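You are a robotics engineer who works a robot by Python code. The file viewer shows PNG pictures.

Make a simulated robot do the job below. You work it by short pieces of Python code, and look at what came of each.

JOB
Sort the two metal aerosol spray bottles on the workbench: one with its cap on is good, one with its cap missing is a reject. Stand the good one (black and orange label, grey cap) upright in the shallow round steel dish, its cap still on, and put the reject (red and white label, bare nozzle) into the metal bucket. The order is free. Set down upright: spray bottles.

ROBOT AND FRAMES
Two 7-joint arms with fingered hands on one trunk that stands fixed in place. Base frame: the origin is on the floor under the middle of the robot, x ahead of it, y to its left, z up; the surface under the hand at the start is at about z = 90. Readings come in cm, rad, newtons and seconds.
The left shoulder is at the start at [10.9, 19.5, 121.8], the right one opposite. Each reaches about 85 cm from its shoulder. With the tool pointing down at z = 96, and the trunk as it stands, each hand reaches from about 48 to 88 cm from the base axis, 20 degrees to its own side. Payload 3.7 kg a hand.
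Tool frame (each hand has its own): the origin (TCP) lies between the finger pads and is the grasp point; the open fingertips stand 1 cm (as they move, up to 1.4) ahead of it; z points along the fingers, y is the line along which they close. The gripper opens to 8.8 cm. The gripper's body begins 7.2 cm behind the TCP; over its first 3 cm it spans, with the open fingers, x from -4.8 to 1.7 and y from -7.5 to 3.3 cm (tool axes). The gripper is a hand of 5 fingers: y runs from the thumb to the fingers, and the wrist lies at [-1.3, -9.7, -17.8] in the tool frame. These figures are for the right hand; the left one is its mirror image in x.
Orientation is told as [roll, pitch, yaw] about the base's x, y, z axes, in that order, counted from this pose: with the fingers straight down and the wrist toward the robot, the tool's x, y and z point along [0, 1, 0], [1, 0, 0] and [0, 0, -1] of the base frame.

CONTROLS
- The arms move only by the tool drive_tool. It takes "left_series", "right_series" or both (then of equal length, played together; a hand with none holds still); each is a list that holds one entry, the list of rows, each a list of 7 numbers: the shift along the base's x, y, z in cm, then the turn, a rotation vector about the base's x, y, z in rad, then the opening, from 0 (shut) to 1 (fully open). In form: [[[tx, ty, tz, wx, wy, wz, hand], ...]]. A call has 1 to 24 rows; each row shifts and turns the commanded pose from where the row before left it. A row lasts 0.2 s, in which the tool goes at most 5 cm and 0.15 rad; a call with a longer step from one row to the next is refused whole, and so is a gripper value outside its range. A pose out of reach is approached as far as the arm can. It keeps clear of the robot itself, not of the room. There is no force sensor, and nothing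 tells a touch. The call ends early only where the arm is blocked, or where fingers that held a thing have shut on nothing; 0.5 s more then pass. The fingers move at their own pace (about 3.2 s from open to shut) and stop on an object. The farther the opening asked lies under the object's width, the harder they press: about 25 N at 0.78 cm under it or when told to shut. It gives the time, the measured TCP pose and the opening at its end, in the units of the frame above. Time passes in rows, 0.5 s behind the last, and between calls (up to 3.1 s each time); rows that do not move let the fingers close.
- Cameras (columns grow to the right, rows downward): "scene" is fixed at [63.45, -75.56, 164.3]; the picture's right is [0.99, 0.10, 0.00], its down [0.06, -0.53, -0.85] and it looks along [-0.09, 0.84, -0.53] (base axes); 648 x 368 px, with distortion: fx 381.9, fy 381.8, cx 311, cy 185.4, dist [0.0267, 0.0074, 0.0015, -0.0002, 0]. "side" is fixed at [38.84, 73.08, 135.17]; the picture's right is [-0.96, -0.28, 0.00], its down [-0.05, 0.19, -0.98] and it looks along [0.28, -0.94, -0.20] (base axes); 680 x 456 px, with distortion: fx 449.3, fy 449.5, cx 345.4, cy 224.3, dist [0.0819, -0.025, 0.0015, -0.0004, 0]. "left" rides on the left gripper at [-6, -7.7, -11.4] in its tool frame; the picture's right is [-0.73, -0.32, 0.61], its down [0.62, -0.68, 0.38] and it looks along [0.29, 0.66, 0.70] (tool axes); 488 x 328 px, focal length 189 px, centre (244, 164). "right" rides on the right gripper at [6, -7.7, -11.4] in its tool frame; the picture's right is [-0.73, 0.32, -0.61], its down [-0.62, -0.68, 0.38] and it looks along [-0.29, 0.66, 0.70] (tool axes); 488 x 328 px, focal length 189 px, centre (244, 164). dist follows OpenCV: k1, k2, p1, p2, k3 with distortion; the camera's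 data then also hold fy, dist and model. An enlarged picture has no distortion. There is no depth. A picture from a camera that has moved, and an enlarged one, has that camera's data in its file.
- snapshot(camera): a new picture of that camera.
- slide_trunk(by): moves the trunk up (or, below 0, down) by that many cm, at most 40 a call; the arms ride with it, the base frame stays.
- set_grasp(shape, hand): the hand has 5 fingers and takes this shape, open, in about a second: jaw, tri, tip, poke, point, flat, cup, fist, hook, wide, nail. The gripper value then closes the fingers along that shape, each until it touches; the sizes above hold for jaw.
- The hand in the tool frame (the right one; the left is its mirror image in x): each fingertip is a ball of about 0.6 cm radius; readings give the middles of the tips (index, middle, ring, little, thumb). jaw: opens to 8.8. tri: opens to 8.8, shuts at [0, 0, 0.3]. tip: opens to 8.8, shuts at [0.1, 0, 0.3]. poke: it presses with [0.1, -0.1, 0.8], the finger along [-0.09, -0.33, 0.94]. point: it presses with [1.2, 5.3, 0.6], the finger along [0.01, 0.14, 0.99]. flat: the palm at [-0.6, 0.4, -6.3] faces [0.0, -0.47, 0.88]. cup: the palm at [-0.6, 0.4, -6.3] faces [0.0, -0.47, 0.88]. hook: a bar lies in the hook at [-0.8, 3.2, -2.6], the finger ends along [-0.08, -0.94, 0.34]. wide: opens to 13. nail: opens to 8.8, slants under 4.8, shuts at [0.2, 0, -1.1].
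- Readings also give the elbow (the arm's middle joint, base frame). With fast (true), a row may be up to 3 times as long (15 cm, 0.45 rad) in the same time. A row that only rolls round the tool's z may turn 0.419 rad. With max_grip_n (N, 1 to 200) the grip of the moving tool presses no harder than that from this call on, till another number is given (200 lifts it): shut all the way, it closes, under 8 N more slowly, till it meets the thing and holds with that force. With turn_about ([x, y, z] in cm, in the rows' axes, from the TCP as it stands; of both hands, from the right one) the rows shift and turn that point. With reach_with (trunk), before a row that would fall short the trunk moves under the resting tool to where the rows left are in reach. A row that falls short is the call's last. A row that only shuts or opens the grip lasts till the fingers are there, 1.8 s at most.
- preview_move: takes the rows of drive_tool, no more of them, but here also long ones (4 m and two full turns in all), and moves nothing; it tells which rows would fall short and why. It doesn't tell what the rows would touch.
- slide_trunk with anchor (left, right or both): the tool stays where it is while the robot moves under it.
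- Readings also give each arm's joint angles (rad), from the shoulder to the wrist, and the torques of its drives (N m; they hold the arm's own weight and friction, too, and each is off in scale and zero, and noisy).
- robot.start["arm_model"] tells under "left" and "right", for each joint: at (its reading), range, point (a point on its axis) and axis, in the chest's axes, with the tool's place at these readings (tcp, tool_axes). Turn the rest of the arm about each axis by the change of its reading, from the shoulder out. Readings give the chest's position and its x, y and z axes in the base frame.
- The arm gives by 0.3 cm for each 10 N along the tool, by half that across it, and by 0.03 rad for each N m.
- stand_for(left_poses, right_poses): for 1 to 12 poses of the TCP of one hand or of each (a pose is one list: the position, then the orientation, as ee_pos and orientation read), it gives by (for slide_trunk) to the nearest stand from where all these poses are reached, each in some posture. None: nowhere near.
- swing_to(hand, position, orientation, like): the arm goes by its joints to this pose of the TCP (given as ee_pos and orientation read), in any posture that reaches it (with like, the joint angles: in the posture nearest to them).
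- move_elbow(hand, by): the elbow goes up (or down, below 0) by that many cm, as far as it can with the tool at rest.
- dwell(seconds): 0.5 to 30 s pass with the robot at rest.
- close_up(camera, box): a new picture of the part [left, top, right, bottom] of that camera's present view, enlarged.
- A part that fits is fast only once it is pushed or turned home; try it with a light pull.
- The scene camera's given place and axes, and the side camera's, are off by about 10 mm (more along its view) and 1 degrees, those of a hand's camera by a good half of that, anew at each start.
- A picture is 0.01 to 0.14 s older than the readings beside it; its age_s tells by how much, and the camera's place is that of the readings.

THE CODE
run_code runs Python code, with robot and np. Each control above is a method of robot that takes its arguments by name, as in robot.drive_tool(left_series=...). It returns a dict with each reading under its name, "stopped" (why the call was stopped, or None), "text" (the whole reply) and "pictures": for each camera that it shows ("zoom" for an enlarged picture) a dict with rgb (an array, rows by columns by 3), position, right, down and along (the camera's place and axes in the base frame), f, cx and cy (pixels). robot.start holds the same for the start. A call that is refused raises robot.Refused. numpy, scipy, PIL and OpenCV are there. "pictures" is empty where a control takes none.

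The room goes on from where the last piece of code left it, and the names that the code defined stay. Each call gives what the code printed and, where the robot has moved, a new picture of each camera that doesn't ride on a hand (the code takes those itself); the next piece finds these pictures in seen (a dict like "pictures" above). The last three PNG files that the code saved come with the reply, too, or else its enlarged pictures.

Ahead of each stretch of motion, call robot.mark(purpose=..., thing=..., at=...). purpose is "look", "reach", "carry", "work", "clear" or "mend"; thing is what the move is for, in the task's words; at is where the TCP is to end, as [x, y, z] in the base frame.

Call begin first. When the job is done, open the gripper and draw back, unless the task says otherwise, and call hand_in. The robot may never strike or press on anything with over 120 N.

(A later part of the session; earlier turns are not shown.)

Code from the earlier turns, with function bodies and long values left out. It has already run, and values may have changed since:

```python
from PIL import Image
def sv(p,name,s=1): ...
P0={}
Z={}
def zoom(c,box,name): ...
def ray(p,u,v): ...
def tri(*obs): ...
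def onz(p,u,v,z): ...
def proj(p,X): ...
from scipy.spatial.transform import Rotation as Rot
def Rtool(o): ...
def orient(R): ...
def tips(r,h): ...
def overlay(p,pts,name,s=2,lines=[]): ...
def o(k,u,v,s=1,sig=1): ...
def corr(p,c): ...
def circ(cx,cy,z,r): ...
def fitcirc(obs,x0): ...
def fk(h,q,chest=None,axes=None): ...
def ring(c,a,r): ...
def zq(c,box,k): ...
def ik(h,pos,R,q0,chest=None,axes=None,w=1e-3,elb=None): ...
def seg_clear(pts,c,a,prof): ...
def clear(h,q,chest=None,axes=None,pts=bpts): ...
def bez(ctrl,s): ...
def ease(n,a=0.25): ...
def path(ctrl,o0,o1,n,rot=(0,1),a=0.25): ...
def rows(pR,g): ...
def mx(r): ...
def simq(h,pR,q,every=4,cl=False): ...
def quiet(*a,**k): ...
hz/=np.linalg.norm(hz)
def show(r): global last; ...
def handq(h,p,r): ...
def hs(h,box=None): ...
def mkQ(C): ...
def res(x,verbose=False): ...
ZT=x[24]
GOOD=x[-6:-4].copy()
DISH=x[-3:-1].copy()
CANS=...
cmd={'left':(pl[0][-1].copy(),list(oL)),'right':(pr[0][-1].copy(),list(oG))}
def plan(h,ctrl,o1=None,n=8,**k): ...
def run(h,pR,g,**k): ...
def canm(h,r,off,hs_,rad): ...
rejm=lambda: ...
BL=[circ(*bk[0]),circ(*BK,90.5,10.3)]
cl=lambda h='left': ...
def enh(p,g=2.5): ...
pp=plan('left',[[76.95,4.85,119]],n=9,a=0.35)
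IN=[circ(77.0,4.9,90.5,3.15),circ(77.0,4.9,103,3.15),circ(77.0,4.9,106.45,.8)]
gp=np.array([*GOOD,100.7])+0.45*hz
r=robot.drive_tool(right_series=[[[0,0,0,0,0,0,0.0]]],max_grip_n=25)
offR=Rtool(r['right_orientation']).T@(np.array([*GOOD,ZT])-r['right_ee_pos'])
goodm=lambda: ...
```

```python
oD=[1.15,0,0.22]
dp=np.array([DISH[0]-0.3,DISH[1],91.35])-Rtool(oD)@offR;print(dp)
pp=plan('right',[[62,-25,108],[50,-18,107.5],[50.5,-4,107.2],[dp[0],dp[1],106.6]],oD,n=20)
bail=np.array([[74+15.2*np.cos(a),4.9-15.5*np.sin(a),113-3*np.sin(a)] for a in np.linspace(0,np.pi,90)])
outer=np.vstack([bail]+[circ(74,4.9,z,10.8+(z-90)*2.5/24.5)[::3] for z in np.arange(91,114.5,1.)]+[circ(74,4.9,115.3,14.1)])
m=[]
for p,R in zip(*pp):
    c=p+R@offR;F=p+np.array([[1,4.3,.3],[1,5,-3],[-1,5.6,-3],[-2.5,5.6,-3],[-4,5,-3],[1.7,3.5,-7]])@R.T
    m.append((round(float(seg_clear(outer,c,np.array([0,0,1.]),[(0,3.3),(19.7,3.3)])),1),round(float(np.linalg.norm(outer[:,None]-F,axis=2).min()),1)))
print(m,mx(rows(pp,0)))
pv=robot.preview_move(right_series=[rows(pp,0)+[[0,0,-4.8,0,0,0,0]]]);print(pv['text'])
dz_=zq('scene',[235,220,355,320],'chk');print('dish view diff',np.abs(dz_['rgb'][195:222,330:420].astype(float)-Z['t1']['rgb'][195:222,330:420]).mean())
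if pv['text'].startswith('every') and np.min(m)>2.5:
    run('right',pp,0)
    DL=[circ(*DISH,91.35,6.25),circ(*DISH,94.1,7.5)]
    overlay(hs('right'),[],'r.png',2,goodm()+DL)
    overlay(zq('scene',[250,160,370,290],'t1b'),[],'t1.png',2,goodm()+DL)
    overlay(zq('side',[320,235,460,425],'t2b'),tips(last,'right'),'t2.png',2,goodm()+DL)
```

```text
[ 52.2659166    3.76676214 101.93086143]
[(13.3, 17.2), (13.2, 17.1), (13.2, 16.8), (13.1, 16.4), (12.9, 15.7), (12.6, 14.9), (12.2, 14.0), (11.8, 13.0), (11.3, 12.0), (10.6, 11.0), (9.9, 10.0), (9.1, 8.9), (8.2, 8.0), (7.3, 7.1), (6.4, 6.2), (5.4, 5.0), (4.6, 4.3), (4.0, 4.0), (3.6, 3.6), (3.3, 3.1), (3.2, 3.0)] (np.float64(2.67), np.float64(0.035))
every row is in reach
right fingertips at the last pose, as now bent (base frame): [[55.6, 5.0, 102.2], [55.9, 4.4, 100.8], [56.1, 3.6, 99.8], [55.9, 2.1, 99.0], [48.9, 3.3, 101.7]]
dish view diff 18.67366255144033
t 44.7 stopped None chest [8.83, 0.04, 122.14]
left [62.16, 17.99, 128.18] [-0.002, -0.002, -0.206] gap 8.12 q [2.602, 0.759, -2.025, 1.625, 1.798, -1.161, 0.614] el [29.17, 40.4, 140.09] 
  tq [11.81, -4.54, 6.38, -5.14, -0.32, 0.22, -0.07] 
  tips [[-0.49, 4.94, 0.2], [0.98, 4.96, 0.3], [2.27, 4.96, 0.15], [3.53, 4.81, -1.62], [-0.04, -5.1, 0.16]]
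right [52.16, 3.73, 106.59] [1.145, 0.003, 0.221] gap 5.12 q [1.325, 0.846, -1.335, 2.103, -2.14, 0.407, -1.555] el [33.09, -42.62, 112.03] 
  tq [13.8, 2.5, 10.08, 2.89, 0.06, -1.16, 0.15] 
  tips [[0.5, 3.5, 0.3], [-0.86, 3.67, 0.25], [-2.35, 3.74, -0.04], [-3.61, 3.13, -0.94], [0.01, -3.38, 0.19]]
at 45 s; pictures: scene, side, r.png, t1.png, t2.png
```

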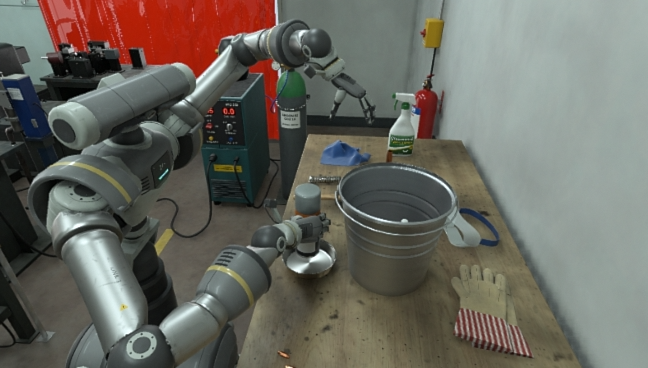

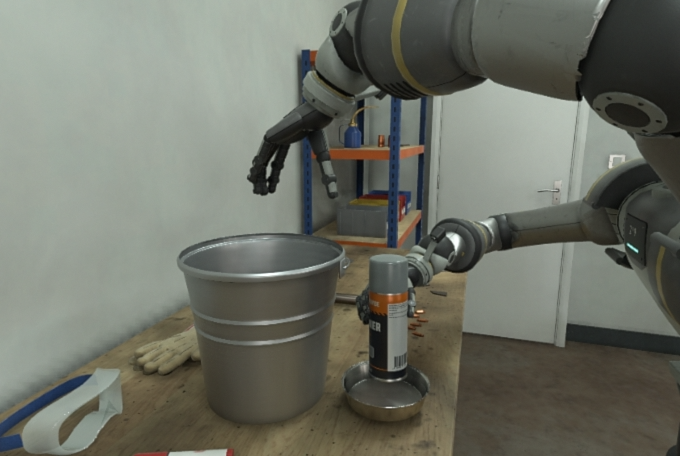

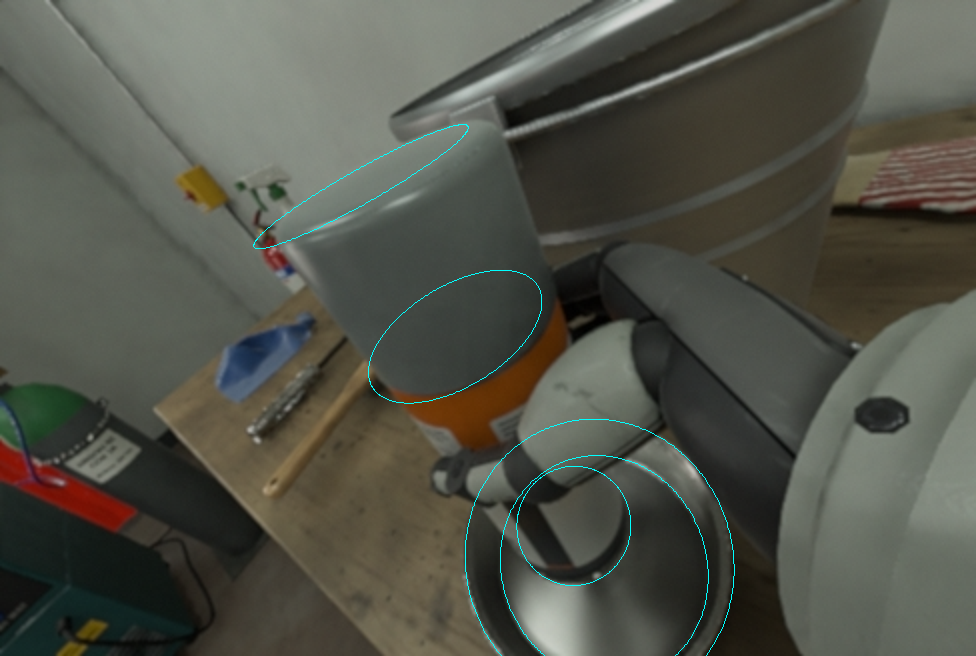

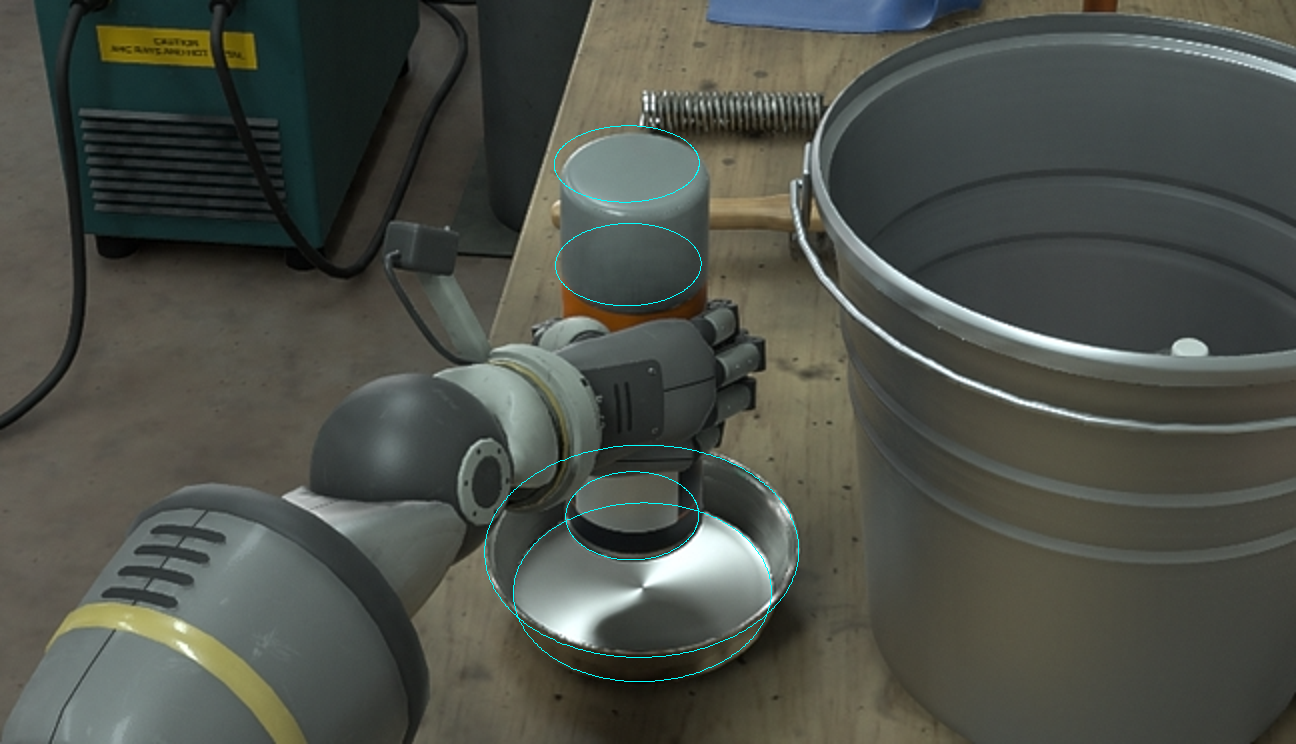

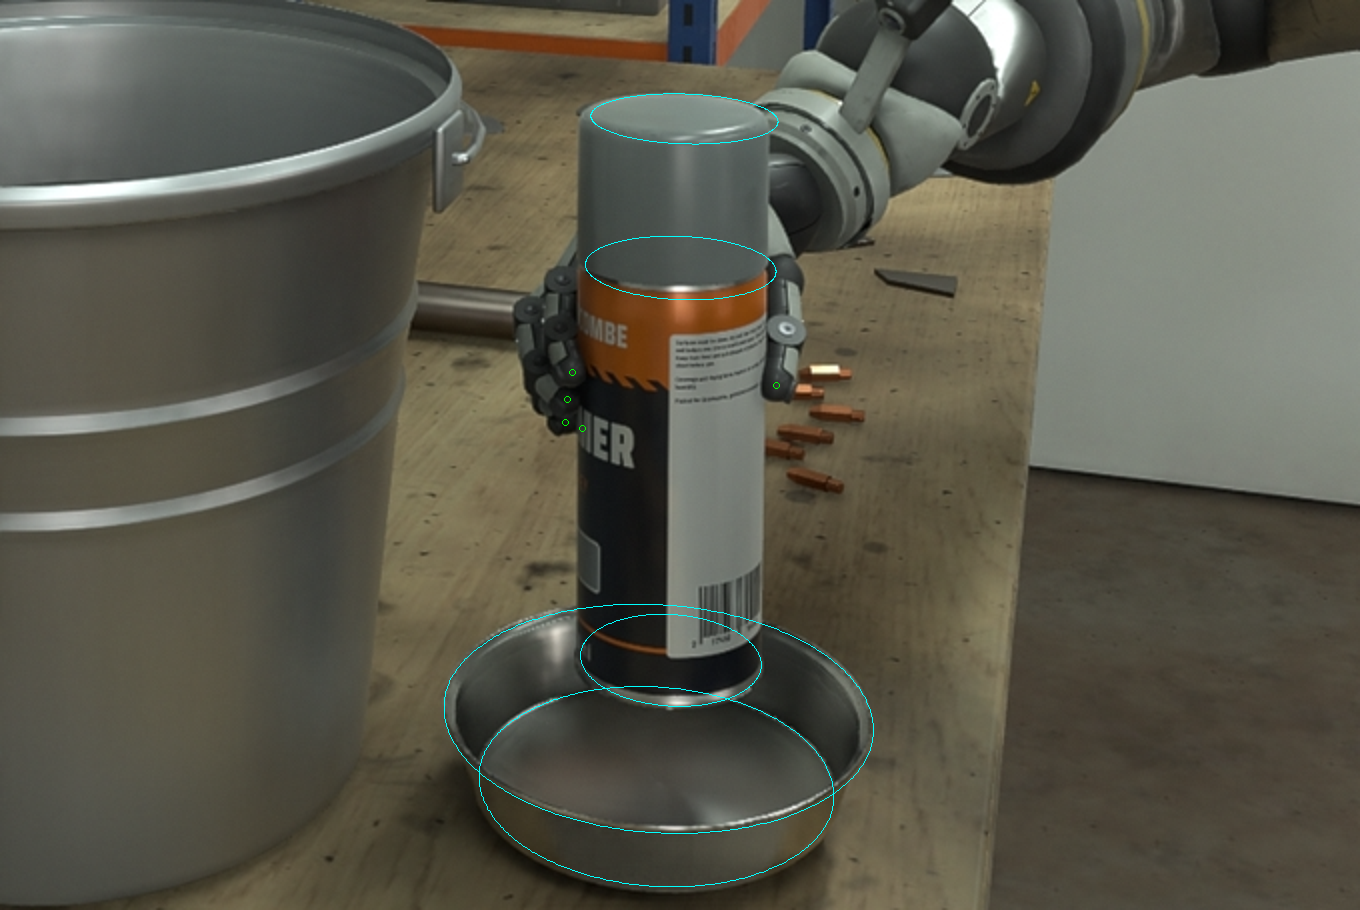

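```python
dz=np.array([-0.5,-1.0,-1.0,-0.8,-0.6,-0.4,-0.3,-0.2]);f=dz/dz.sum();w=np.array([-0.015,-0.008,0])
rr=[[0.1*a,0,d,*map(float,w*a),0] for d,a in zip(map(float,dz),map(float,f))]
r=robot.drive_tool(right_series=[rr]);cmd['right']=(cmd['right'][0]+[0.1,0,dz.sum()],list(orient(Rot.from_rotvec(w).as_matrix()@Rtool(cmd['right'][1]))));show(r);print(cmd['right'])
overlay(zq('scene',[250,170,370,290],'t1b'),[],'t1.png',2,DL)
overlay(zq('side',[320,255,460,425],'t2b'),[],'t2.png',2,[])
```

```text
t 49.3 stopped None chest [8.99, -0.08, 122.33]
left [62.03, 18.0, 128.15] [-0.002, -0.001, -0.204] gap 8.12 q [2.601, 0.759, -2.025, 1.625, 1.796, -1.159, 0.614] el [29.17, 40.4, 140.09] 
  tq [12.18, -5.09, 6.77, -5.19, -0.38, 0.23, -0.1] 
  tips [[-0.49, 4.94, 0.2], [0.98, 4.96, 0.3], [2.27, 4.96, 0.15], [3.53, 4.81, -1.62], [-0.04, -5.1, 0.16]]
right [52.3, 3.76, 102.07] [1.141, -0.012, 0.224] gap 5.02 q [1.229, 0.827, -1.354, 2.047, -2.217, 0.337, -1.597] el [32.42, -41.91, 109.68] 
  tq [9.95, 4.34, 6.36, 1.23, -0.15, 0.5, 0.01] 
  tips [[0.5, 3.5, 0.3], [-0.87, 3.62, 0.32], [-2.35, 3.62, -0.04], [-3.63, 3.13, -0.95], [0.15, -3.4, 0.17]]
(array([ 52.3659166 ,   3.76676214, 101.8       ]), [np.float64(1.1336155890220811), np.float64(-0.0045335324062083515), np.float64(0.2200371405235338)])
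at 50 s; pictures: scene, side, t1.png, t2.png
```

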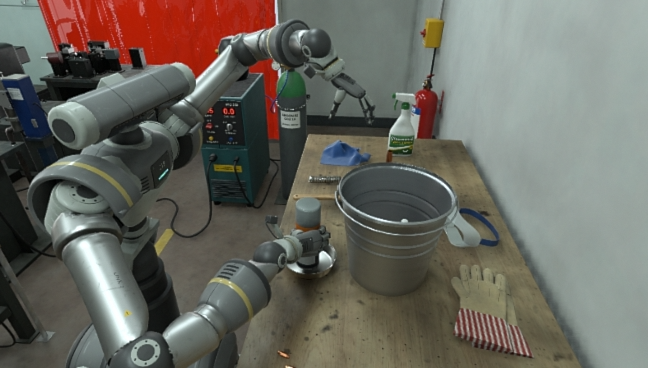

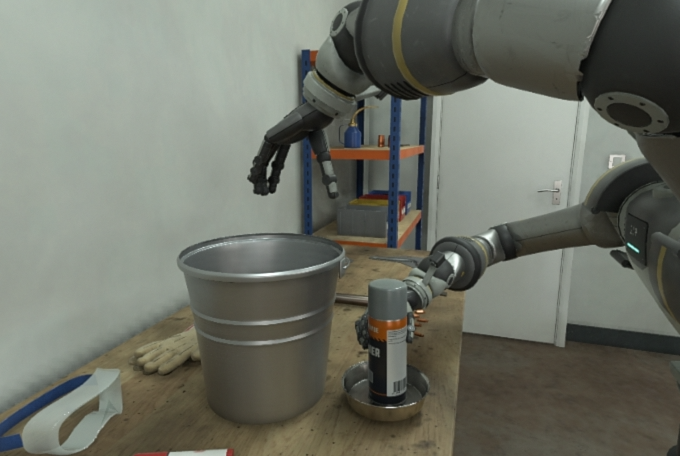

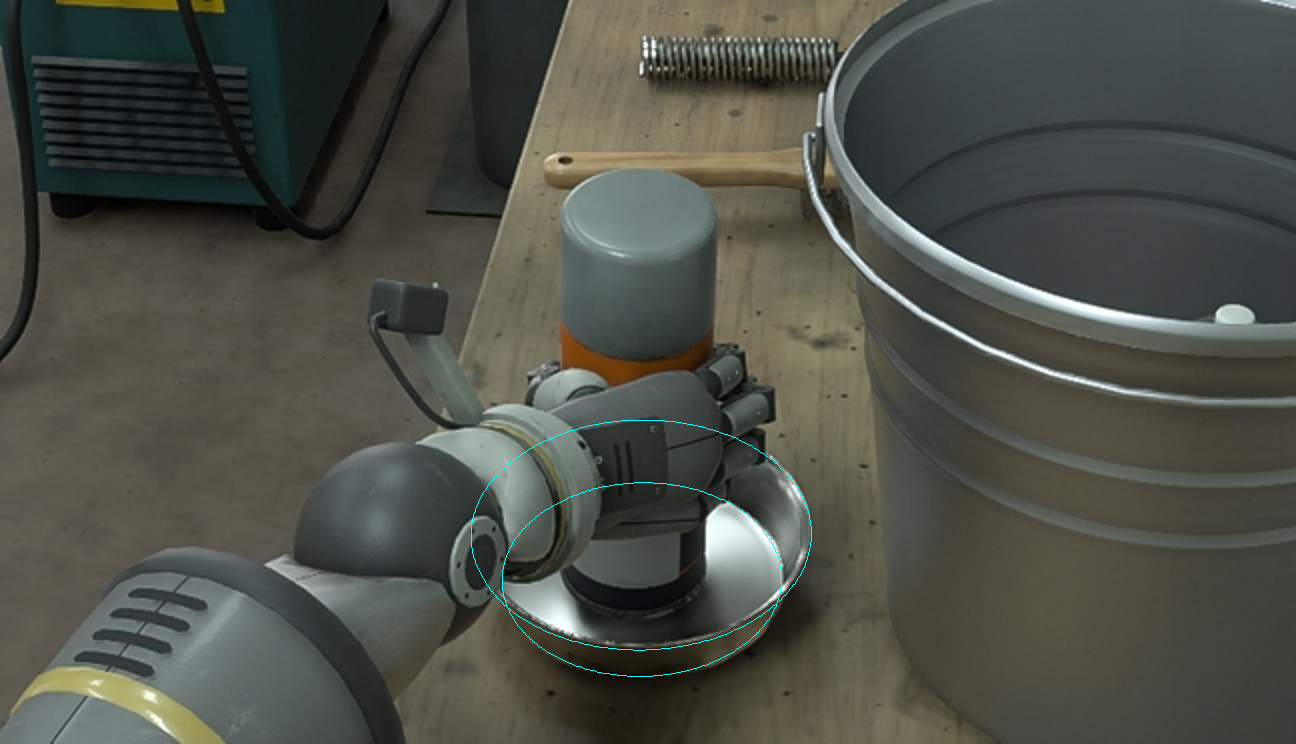

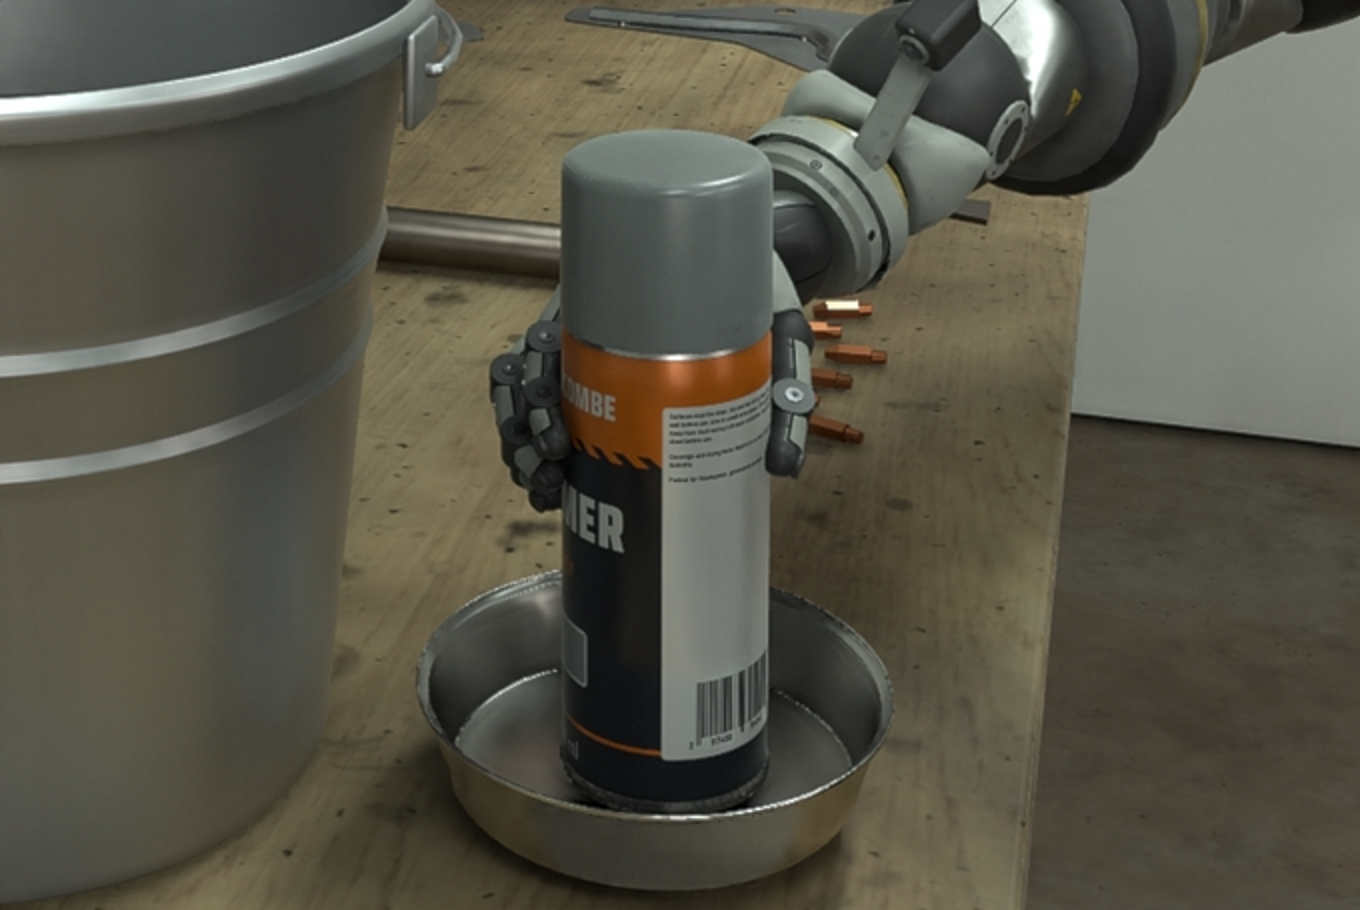

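```python
p0=cmd['right'][0]
pp=plan('right',[p0+[1.5,-7,1.2],p0+[1,-12,2.5],[50,-15,109]],[1.13,0,0.05],n=12,a=0.35)
m=[]
for p,R in zip(*pp):
    F=p+np.array([[1,5.6,.3],[1,5,-3],[-1,6.2,-3],[-2.5,6.2,-3],[-4,5.5,-3],[1.7,3.5,-7]])@R.T
    t=p+np.array([[0,-5,.1],[.5,4.85,.2],[0,-4.4,-1.5]])@R.T
    m.append((round(float(np.linalg.norm(outer[:,None]-F,axis=2).min()),1),round(float(np.linalg.norm(t[:,:2]-[52.5,3.2],axis=1).min()-3.8),1)))
print(m,mx(rows(pp,1)))
pv=robot.preview_move(right_series=[rows(pp,1)]);print(pv['text'])
if pv['text'].startswith('every') and np.array(m)[:,0].min()>2 and np.array(m)[:,1].min()>0.4:
    robot.mark(purpose='clear',thing='good spray bottle in the steel dish',at=[50,-15,109])
    show(robot.drive_tool(right_series=[[[0,0,0,0,0,0,1.0]]+rows(pp,1)]))
    overlay(zq('scene',[250,150,470,300],'t1b'),[],'t1.png',2,DL[1:]+BL[:1]+IN[2:])
    overlay(zq('side',[320,255,460,425],'t2b'),[],'t2.png',2,[circ(52.5,3.2,91.4,3.15),circ(52.5,3.2,111,3.1)])
    a=robot.snapshot(camera='scene')['pictures']['scene']['rgb'];b=robot.snapshot(camera='side')['pictures']['side']['rgb']
    Image.fromarray(np.vstack([np.hstack([P0['scene']['rgb'],a]),np.hstack([P0['side']['rgb'][:,:648],b[:,:648]])]).astype(np.uint8)).save('cmp.png')
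```

```text
[(3.2, 0.7), (3.1, 0.7), (3.2, 1.0), (3.4, 1.3), (3.9, 2.3), (4.7, 4.1), (6.0, 6.1), (7.0, 8.1), (7.9, 10.1), (9.1, 11.8), (10.2, 13.0), (10.9, 13.7), (11.1, 13.9)] (np.float64(2.67), np.float64(0.022))
every row is in reach
right fingertips at the last pose, as now bent (base frame): [[53.5, -14.3, 109.5], [53.6, -15.0, 108.1], [53.6, -15.8, 107.0], [53.2, -17.3, 106.4], [46.6, -15.0, 109.0]]
t 56.1 stopped None chest [8.84, -0.01, 122.19]
left [62.07, 17.97, 128.17] [-0.004, -0.001, -0.205] gap 8.12 q [2.602, 0.759, -2.025, 1.625, 1.798, -1.161, 0.614] el [29.17, 40.4, 140.09] 
  tq [12.53, -4.7, 6.63, -4.85, -0.33, 0.22, -0.08] 
  tips [[-0.49, 4.94, 0.2], [0.98, 4.96, 0.3], [2.27, 4.96, 0.15], [3.53, 4.81, -1.62], [-0.04, -5.1, 0.16]]
right [50.02, -15.1, 108.99] [1.131, -0.003, 0.057] gap 8.29 q [1.52, 1.436, -1.525, 2.234, -1.206, 0.239, -2.396] el [18.18, -52.12, 120.12] 
  tq [7.23, 3.8, 8.72, 0.93, 0.22, -0.39, 0.09] 
  tips [[0.54, 4.98, 0.18], [-0.9, 4.93, 0.3], [-2.27, 5.1, 0.02], [-3.61, 4.59, -1.42], [-0.04, -5.0, 0.12]]
at 57 s; pictures: scene, side, t1.png, t2.png, cmp.png
```

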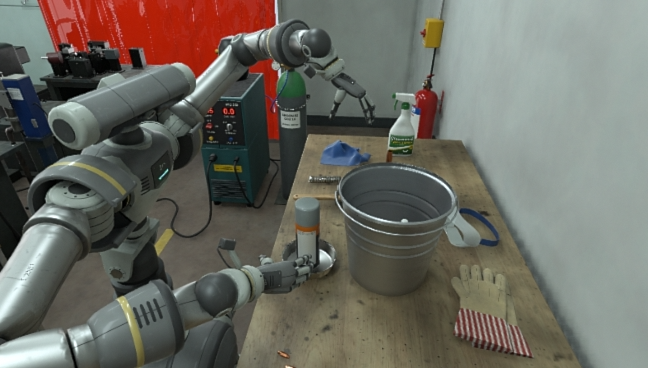

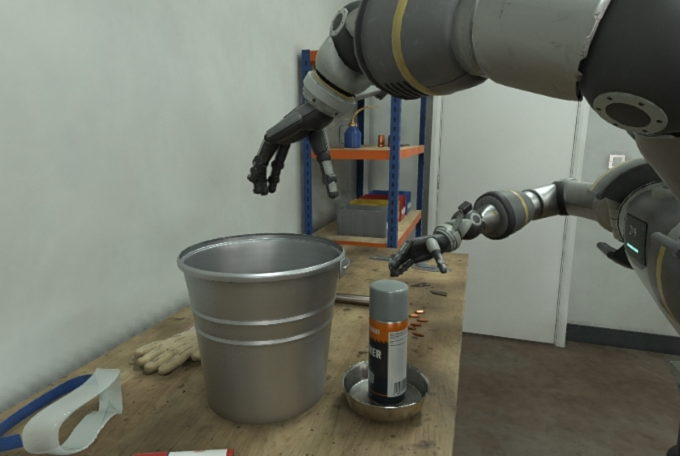

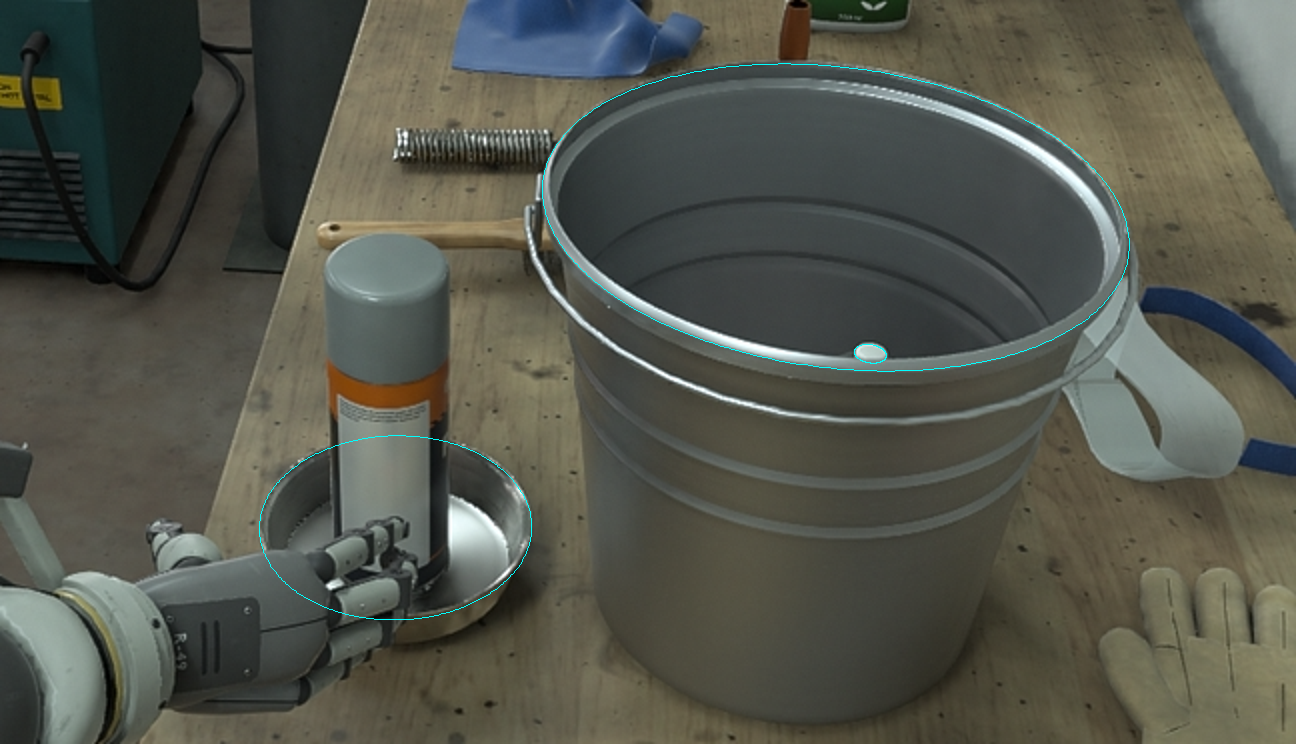

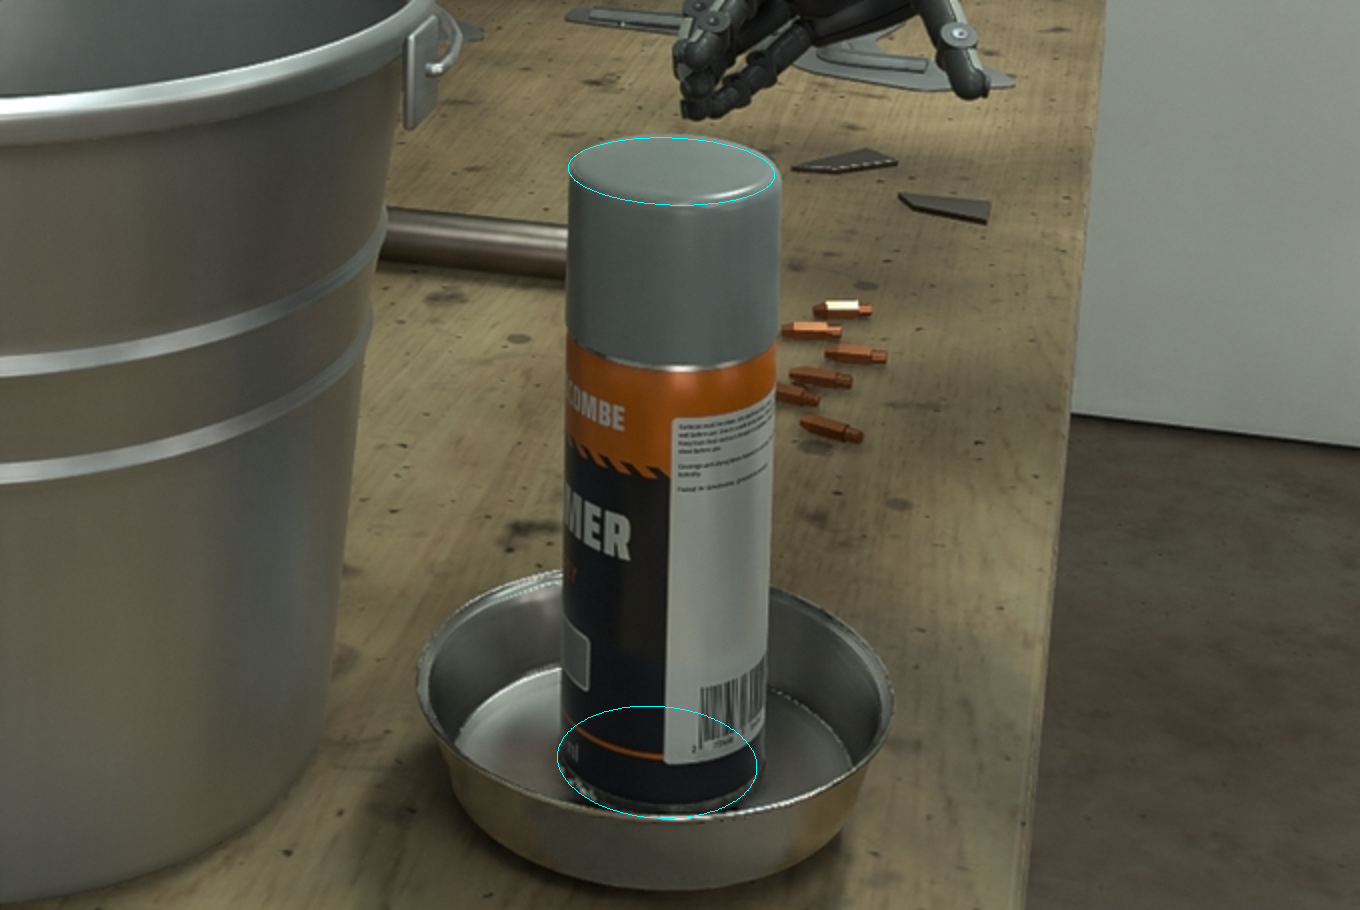

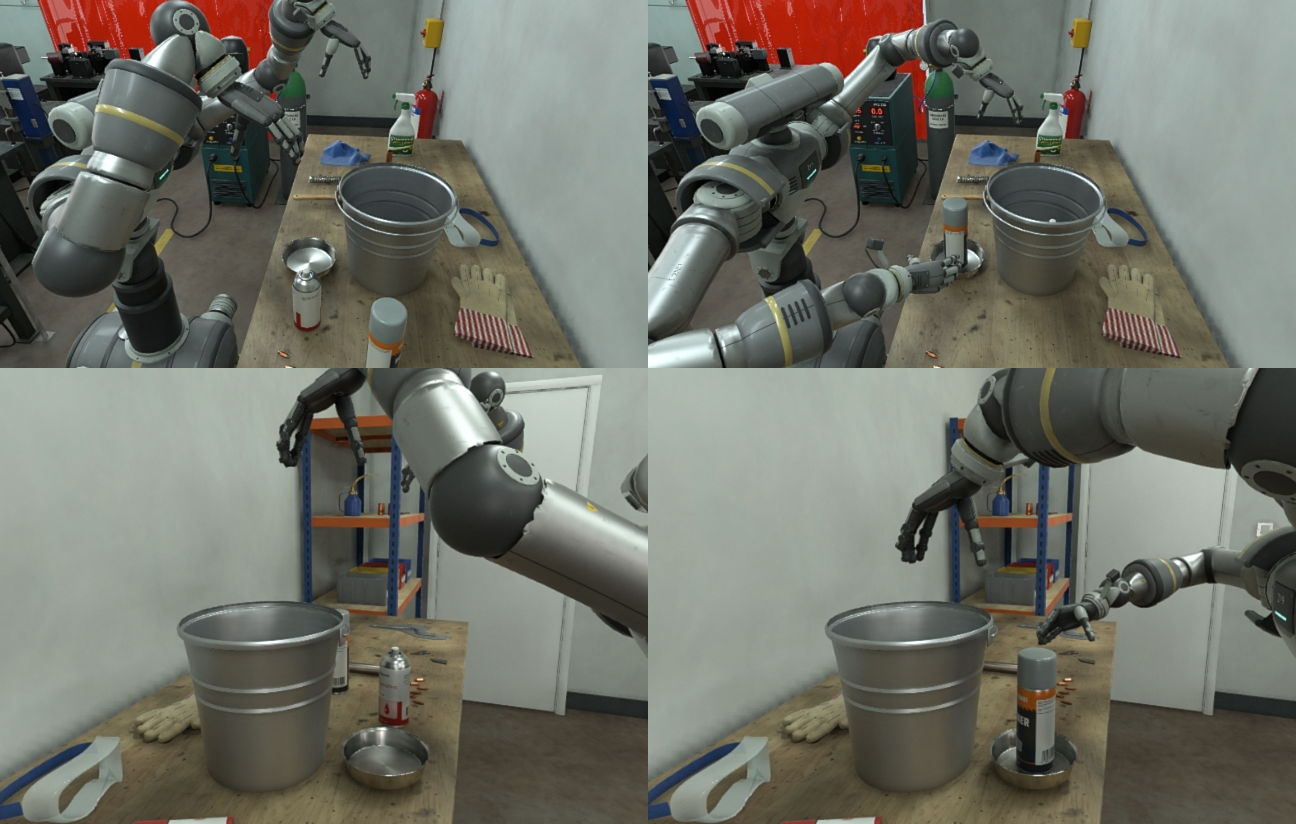

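Request:
hand_in()

```text
Handed in.
```

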